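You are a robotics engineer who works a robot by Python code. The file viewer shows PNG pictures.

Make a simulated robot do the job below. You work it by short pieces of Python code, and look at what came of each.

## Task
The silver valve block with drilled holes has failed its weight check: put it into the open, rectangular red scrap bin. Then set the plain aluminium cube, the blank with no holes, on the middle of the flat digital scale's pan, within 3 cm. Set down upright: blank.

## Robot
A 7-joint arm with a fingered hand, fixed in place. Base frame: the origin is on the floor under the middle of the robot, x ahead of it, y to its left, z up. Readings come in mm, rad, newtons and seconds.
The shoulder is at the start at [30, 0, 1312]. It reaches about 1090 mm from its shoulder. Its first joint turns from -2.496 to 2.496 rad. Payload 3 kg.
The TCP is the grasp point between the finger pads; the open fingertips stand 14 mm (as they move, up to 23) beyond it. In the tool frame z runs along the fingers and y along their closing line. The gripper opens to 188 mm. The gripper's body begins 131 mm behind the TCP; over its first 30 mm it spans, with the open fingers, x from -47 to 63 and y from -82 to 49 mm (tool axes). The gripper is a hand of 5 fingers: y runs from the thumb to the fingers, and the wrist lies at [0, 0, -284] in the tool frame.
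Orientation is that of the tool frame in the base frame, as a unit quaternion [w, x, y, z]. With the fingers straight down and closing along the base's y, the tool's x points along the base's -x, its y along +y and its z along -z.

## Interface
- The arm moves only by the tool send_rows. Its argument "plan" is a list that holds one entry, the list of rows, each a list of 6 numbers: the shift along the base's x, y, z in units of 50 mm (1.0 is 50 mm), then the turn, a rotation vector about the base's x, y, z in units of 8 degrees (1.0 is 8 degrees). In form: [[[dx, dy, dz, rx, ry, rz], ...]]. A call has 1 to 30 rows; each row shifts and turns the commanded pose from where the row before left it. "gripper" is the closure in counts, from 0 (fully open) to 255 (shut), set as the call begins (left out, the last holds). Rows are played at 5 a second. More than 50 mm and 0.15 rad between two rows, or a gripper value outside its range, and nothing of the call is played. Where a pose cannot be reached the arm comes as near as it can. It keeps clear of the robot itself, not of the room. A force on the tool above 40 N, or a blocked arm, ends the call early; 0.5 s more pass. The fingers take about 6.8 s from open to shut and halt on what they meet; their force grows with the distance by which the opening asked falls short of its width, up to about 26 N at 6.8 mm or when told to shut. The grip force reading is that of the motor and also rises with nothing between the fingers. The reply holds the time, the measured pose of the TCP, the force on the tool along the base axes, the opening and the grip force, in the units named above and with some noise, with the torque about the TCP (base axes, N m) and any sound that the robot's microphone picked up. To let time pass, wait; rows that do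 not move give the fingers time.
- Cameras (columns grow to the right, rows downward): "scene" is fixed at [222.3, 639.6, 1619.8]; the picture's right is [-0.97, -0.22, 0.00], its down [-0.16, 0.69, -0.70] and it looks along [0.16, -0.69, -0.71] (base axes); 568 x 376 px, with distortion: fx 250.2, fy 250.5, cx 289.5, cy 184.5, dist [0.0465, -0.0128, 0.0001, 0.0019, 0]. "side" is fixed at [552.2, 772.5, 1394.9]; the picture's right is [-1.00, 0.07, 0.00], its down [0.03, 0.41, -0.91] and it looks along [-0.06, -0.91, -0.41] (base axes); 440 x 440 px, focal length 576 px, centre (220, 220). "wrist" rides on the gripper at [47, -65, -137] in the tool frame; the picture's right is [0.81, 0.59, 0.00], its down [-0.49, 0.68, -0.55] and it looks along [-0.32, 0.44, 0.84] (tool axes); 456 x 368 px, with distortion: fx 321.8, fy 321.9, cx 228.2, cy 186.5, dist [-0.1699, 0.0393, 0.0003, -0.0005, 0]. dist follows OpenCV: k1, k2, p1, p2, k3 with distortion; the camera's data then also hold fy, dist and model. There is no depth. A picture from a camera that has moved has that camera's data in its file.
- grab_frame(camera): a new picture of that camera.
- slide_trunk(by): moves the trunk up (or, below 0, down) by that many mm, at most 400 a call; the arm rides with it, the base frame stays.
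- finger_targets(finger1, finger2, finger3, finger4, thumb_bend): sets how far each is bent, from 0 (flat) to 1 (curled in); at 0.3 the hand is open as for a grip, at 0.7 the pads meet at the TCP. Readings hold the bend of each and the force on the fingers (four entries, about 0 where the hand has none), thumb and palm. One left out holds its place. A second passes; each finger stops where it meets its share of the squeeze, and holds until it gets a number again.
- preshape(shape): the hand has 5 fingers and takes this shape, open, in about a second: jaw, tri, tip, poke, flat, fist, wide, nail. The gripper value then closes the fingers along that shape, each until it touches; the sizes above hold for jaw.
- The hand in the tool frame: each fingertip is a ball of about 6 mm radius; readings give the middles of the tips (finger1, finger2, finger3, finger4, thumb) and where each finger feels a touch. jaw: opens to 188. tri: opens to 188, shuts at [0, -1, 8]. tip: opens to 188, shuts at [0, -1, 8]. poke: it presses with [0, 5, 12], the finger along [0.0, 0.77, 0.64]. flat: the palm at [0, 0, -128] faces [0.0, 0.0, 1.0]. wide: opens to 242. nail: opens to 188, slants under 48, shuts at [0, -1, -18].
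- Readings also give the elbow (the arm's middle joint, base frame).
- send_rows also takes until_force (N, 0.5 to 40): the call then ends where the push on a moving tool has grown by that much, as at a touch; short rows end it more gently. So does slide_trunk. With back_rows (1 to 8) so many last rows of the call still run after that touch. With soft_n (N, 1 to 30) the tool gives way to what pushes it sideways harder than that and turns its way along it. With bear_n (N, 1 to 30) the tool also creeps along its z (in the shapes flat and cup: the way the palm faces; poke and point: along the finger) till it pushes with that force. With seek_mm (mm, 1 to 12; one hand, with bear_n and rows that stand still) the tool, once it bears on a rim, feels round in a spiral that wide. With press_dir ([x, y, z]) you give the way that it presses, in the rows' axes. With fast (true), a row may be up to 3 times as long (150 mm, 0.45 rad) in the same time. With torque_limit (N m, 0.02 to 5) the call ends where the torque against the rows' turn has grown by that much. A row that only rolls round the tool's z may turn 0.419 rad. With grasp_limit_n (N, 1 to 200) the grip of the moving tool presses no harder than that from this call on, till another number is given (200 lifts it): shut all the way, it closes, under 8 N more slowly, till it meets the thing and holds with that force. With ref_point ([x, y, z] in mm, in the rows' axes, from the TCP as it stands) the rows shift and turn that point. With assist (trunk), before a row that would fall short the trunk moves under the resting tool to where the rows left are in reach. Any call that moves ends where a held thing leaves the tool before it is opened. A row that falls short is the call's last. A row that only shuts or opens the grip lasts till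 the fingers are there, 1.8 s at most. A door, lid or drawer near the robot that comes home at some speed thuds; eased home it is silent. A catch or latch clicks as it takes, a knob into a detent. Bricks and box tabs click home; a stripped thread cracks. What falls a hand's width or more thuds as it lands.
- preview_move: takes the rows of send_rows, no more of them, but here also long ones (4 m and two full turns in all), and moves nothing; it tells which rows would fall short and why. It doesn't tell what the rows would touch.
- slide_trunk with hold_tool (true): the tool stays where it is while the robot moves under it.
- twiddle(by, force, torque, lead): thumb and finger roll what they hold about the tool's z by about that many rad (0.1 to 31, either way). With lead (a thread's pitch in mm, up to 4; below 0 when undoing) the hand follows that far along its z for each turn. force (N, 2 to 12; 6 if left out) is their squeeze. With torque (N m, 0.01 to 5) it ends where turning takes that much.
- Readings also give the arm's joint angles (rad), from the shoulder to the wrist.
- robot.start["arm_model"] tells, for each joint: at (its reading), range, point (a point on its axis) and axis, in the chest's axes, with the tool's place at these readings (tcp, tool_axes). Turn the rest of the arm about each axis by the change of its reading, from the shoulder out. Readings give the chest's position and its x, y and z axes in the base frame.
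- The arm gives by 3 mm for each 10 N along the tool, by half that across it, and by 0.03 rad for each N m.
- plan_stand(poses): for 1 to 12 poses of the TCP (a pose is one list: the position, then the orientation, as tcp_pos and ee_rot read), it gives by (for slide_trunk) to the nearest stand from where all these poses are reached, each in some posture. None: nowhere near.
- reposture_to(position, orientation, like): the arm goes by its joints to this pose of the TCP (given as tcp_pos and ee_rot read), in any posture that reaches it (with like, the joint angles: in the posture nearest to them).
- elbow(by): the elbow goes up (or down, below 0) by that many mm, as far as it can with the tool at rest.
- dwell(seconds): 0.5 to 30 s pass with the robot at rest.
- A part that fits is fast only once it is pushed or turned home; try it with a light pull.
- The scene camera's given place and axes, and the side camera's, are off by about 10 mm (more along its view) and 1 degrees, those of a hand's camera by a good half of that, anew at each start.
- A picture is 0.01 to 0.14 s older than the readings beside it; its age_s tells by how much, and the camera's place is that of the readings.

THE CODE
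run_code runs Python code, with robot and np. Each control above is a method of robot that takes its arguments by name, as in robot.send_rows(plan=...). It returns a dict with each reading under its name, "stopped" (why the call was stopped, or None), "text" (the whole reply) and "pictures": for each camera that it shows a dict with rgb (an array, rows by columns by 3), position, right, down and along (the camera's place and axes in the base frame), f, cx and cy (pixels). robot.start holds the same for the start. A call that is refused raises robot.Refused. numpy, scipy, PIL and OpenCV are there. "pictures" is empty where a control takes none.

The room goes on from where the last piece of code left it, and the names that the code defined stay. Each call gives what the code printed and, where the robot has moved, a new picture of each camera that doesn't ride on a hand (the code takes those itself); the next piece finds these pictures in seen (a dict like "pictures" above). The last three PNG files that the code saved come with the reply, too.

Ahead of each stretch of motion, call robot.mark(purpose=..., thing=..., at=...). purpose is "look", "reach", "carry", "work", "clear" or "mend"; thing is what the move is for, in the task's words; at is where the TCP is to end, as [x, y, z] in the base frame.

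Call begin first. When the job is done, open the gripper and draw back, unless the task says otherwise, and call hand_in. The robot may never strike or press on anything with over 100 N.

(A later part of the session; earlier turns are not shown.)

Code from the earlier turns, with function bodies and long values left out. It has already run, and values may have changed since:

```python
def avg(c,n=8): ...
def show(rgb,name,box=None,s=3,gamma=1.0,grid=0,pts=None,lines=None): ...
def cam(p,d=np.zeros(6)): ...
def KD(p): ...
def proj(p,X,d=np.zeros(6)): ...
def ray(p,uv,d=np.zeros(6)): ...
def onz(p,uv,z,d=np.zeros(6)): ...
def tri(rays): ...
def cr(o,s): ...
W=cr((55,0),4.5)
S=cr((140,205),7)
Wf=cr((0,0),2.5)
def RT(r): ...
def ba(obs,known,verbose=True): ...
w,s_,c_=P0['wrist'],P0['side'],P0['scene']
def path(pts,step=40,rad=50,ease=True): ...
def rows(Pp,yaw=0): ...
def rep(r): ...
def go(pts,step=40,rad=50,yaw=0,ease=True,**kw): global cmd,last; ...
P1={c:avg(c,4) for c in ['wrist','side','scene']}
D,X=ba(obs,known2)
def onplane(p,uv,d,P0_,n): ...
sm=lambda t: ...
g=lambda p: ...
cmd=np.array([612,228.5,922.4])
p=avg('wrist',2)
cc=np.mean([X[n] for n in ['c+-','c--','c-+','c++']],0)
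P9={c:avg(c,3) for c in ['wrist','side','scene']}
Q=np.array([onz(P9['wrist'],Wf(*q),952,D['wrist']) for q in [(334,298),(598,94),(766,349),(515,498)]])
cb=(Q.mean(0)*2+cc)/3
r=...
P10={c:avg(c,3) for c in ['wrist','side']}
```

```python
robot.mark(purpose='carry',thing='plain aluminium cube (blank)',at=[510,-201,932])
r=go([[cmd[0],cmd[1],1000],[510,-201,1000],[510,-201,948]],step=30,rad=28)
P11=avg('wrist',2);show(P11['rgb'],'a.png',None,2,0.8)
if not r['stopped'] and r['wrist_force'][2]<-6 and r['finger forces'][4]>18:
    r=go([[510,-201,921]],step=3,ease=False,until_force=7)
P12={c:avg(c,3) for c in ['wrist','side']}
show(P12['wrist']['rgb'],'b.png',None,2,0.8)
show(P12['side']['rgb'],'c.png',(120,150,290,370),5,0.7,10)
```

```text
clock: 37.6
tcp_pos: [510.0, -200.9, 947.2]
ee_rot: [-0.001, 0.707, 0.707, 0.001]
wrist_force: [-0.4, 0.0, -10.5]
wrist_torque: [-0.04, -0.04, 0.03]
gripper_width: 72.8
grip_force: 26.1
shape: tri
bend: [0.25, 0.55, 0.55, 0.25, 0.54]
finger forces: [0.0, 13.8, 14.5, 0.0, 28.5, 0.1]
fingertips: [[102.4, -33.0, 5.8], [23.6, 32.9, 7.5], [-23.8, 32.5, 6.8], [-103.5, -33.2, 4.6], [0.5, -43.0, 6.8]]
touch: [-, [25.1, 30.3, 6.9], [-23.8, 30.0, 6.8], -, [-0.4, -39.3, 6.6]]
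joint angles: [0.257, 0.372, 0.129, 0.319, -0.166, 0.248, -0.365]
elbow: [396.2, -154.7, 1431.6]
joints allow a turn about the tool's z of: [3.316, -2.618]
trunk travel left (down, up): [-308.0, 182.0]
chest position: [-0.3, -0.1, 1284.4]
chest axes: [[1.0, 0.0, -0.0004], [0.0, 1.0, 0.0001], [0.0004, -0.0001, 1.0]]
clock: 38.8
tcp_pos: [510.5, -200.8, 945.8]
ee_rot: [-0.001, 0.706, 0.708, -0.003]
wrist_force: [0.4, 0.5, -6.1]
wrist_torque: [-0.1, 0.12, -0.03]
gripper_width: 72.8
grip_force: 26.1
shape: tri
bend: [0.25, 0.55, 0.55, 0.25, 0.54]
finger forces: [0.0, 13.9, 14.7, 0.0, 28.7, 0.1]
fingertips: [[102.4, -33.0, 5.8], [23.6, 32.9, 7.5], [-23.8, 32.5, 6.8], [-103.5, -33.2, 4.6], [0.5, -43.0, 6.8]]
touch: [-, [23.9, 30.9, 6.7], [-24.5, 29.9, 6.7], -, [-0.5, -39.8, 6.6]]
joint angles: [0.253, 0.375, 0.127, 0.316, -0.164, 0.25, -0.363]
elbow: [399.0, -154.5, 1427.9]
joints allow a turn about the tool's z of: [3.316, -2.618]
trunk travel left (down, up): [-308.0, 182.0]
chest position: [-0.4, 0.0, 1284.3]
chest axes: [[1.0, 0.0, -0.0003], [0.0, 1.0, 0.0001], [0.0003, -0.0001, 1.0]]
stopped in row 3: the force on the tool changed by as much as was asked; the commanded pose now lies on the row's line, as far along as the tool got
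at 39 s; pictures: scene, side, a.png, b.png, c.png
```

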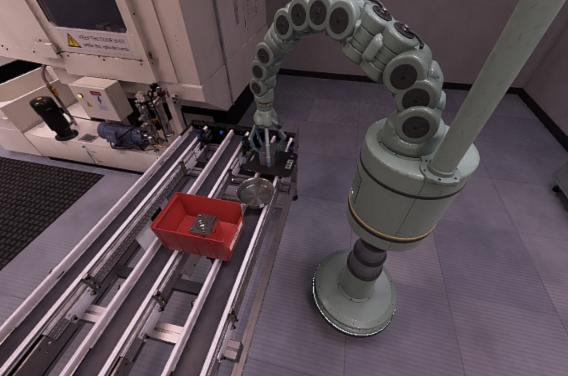

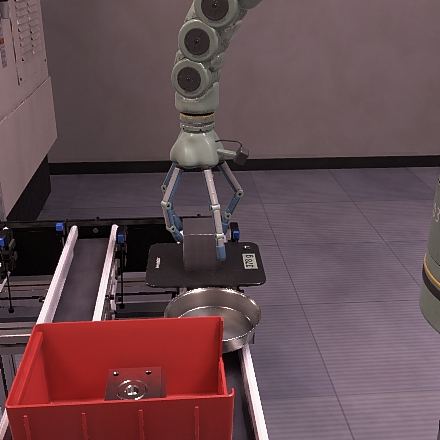

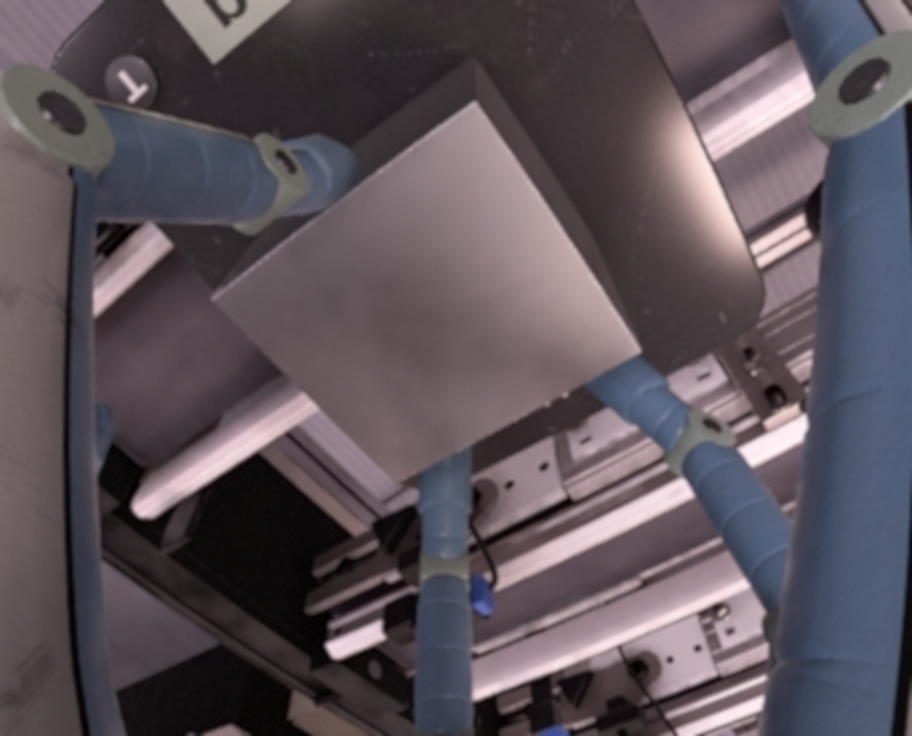

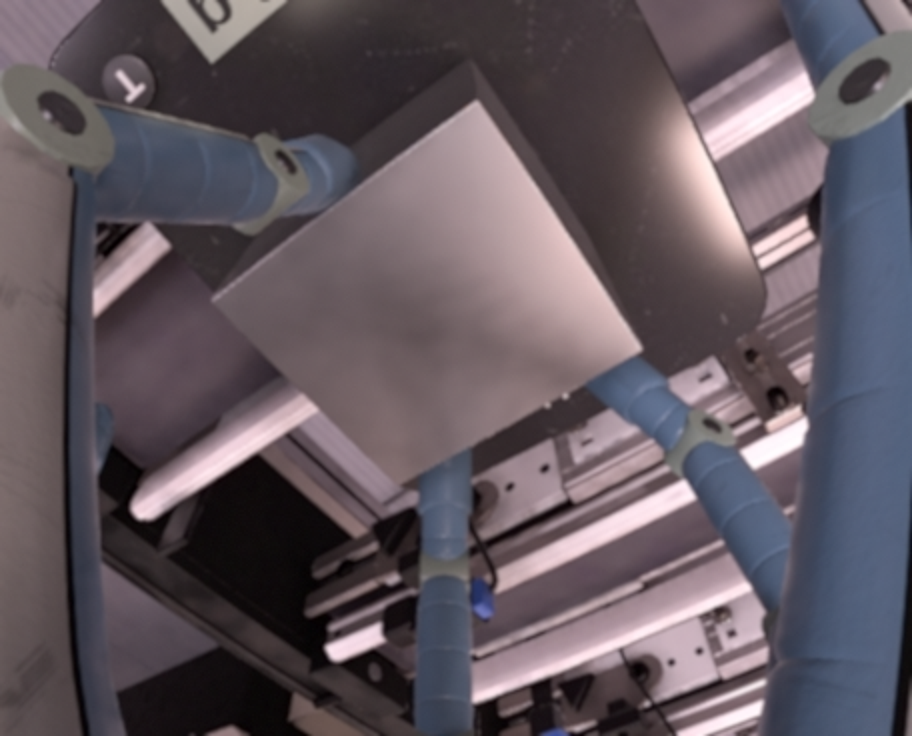

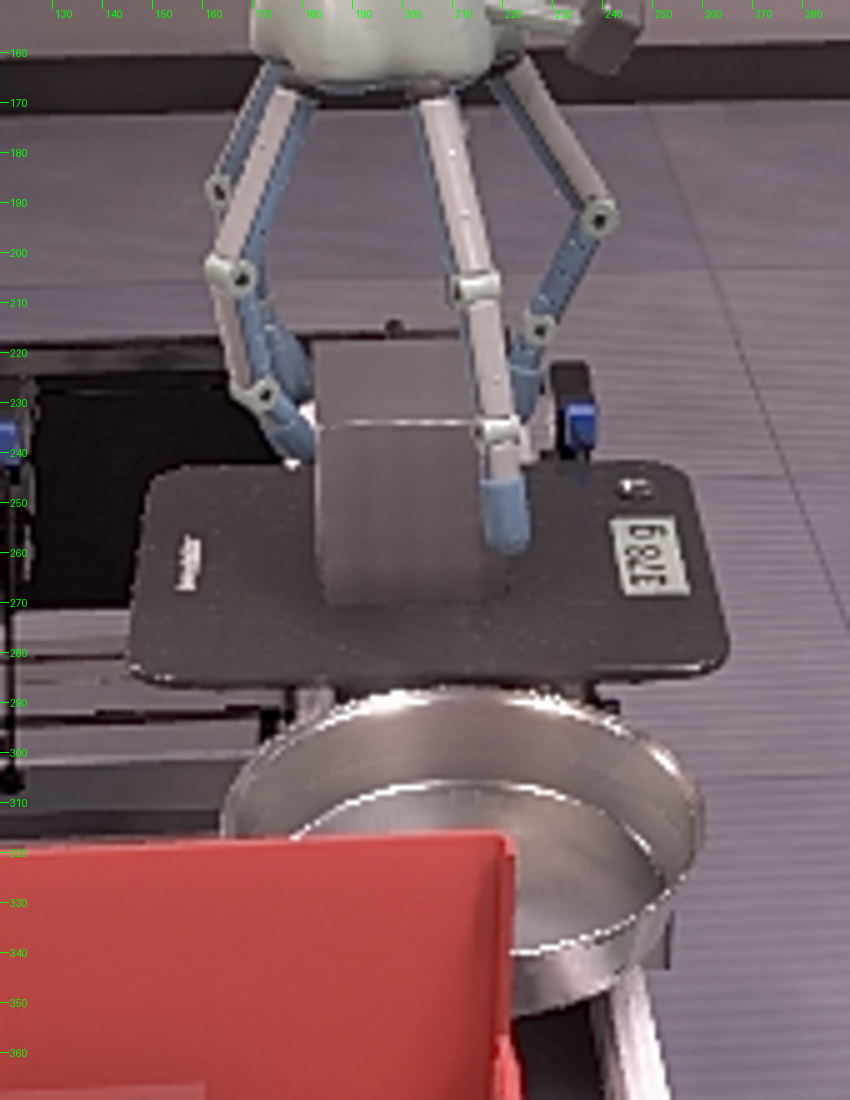

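```python
cmd=np.array([510,-201,945.8])
robot.mark(purpose='clear',thing='plain aluminium cube (blank)',at=[510,-201,1100])
r=robot.send_rows(plan=[[[0]*6]],gripper=110);print(r['text'])
if max(r['finger forces'])<0.6 and r['gripper_width']>90:
    r=go([[510,-201,1100]],step=26,gripper=0)
P13={c:avg(c,4) for c in ['wrist','side','scene']}
show(P13['wrist']['rgb'],'a.png',None,2.5,0.8)
show(P13['side']['rgb'],'b.png',(140,205,275,360),7,0.7,10)
show(P13['scene']['rgb'],'c.png',(140,110,320,280),6,0.7,10)
```

```text
clock: 40.4
tcp_pos: [511.0, -201.6, 944.6]
ee_rot: [-0.002, 0.707, 0.707, 0.0]
wrist_force: [-0.5, -0.9, -0.6]
mean force: [0.51, 0.28, -1.19]
wrist_torque: [0.01, -0.01, 0.0]
gripper_width: 106.6
grip_force: 0.1
shape: tri
bend: [0.0, 0.47, 0.47, 0.0, 0.47]
finger forces: [0.1, 0.0, 0.0, 0.0, 0.0, 0.1]
fingertips: [[136.3, -45.2, -17.4], [34.7, 48.5, 7.0], [-34.5, 48.6, 6.3], [-136.6, -45.0, -17.9], [0.1, -60.3, 6.3]]
joint angles: [0.255, 0.375, 0.129, 0.318, -0.164, 0.248, -0.368]
elbow: [398.9, -155.6, 1428.8]
joints allow a turn about the tool's z of: [3.316, -2.618]
trunk travel left (down, up): [-308.0, 182.0]
chest position: [-0.8, 0.1, 1284.4]
chest axes: [[1.0, 0.0, 0.0], [0.0, 1.0, 0.0], [0.0, 0.0, 1.0]]
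clock: 42.6
tcp_pos: [509.9, -200.9, 1100.3]
ee_rot: [-0.002, 0.707, 0.707, 0.0]
wrist_force: [0.0, 0.1, 0.4]
wrist_torque: [0.02, 0.0, 0.01]
gripper_width: 187.2
grip_force: 0.1
shape: tri
bend: [0.0, 0.3, 0.3, 0.0, 0.3]
finger forces: [0.1, 0.0, 0.0, 0.0, 0.1, 0.0]
fingertips: [[138.0, -45.6, -17.6], [58.8, 80.9, 7.5], [-59.4, 81.3, 6.5], [-137.2, -44.4, -18.6], [-0.3, -101.1, 7.6]]
joint angles: [0.265, 0.272, 0.115, 0.305, -0.176, 0.365, -0.354]
elbow: [354.0, -143.5, 1539.7]
joints allow a turn about the tool's z of: [3.491, -2.618]
trunk travel left (down, up): [-308.0, 182.0]
chest position: [-0.9, 0.1, 1284.4]
chest axes: [[1.0, 0.0, 0.0001], [0.0, 1.0, 0.0], [-0.0001, 0.0, 1.0]]
at 43 s; pictures: scene, side, a.png, b.png, c.png
```

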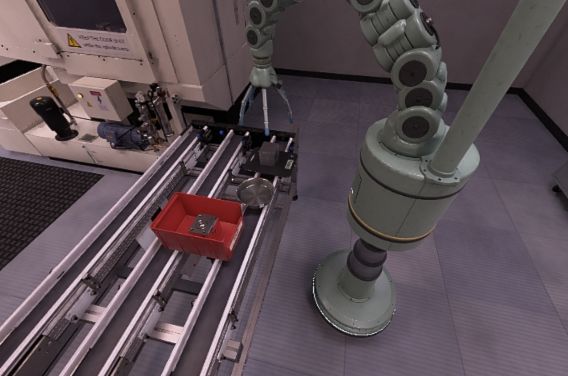

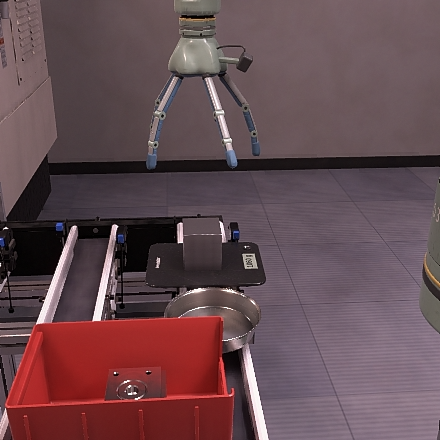

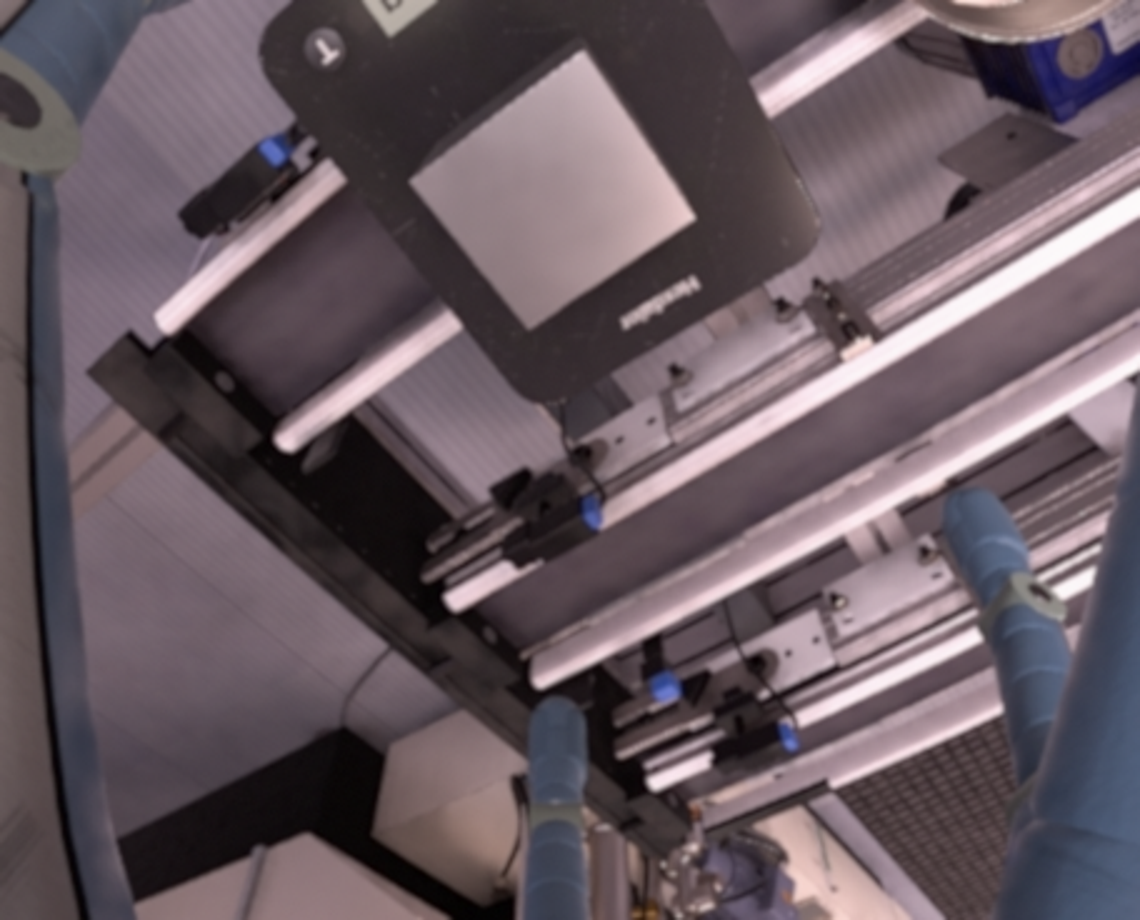

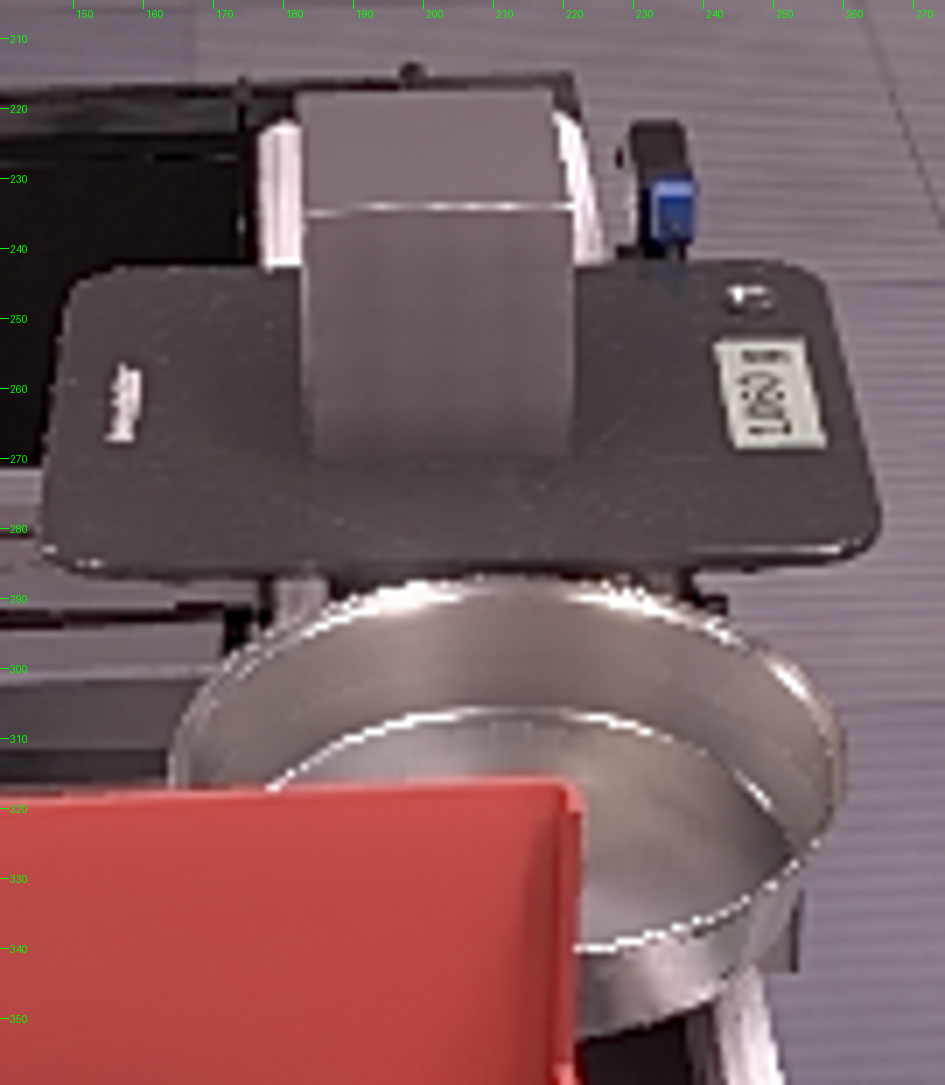

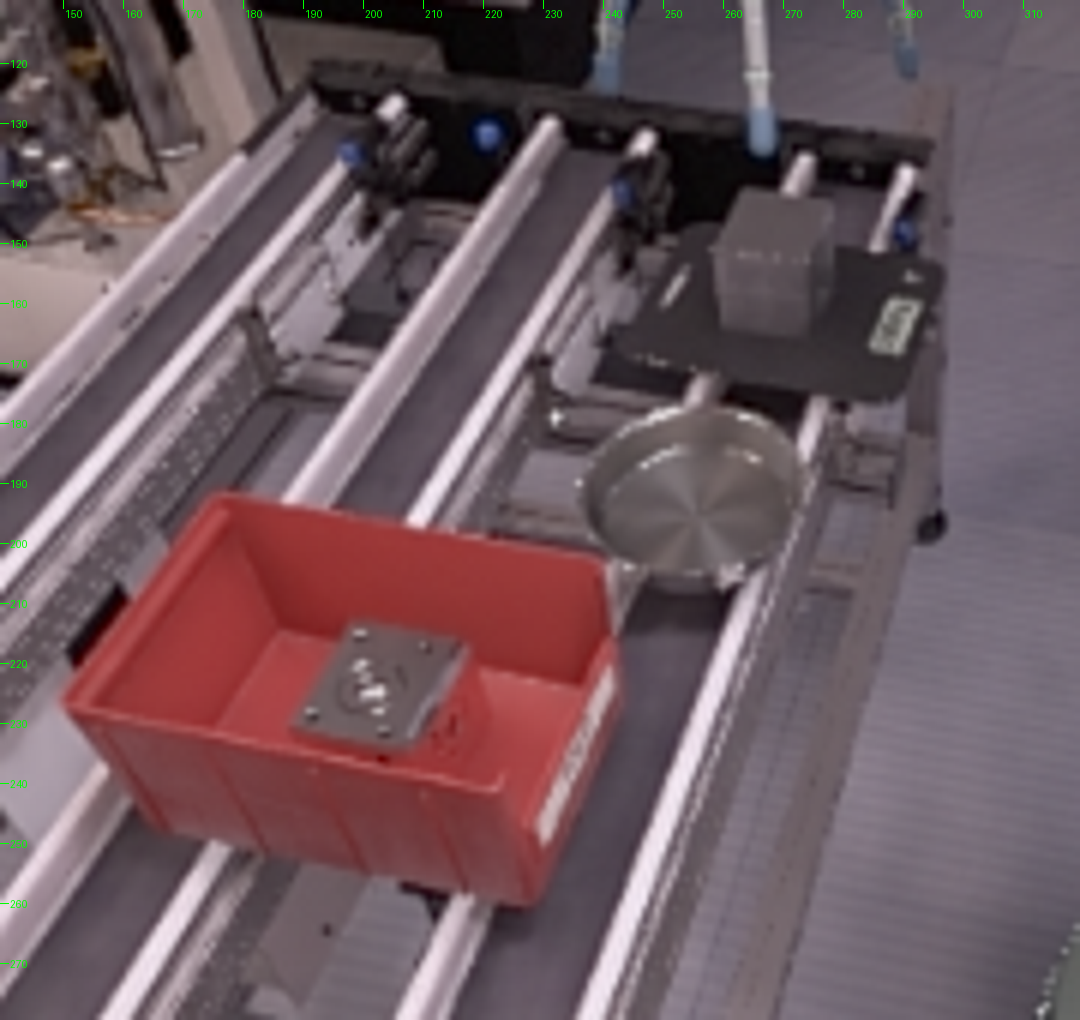

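```python
Q=np.array([tri([ray(P13['wrist'],Wf(*a),D['wrist']),ray(P13['side'],S(*b),D['side'])]) for a,b in [((410,182),(552,89)),((583,50),(577,205)),((696,216),(304,212)),((528,330),(296,94))]])
print(Q.round(1),Q.mean(0).round(1),np.linalg.norm(Q.mean(0)[:2]-[499,-199]))
```

```text
[[ 469.4 -237.4  952.5]
 [ 468.7 -162.7  953. ]
 [ 538.6 -161.8  953.1]
 [ 539.5 -237.8  952.3]] [ 504.1 -199.9  952.7] 5.150756831679084
at 43 s; pictures: none, as the robot has not moved
```

Request:
hand_in()

```text
Handed in.
```

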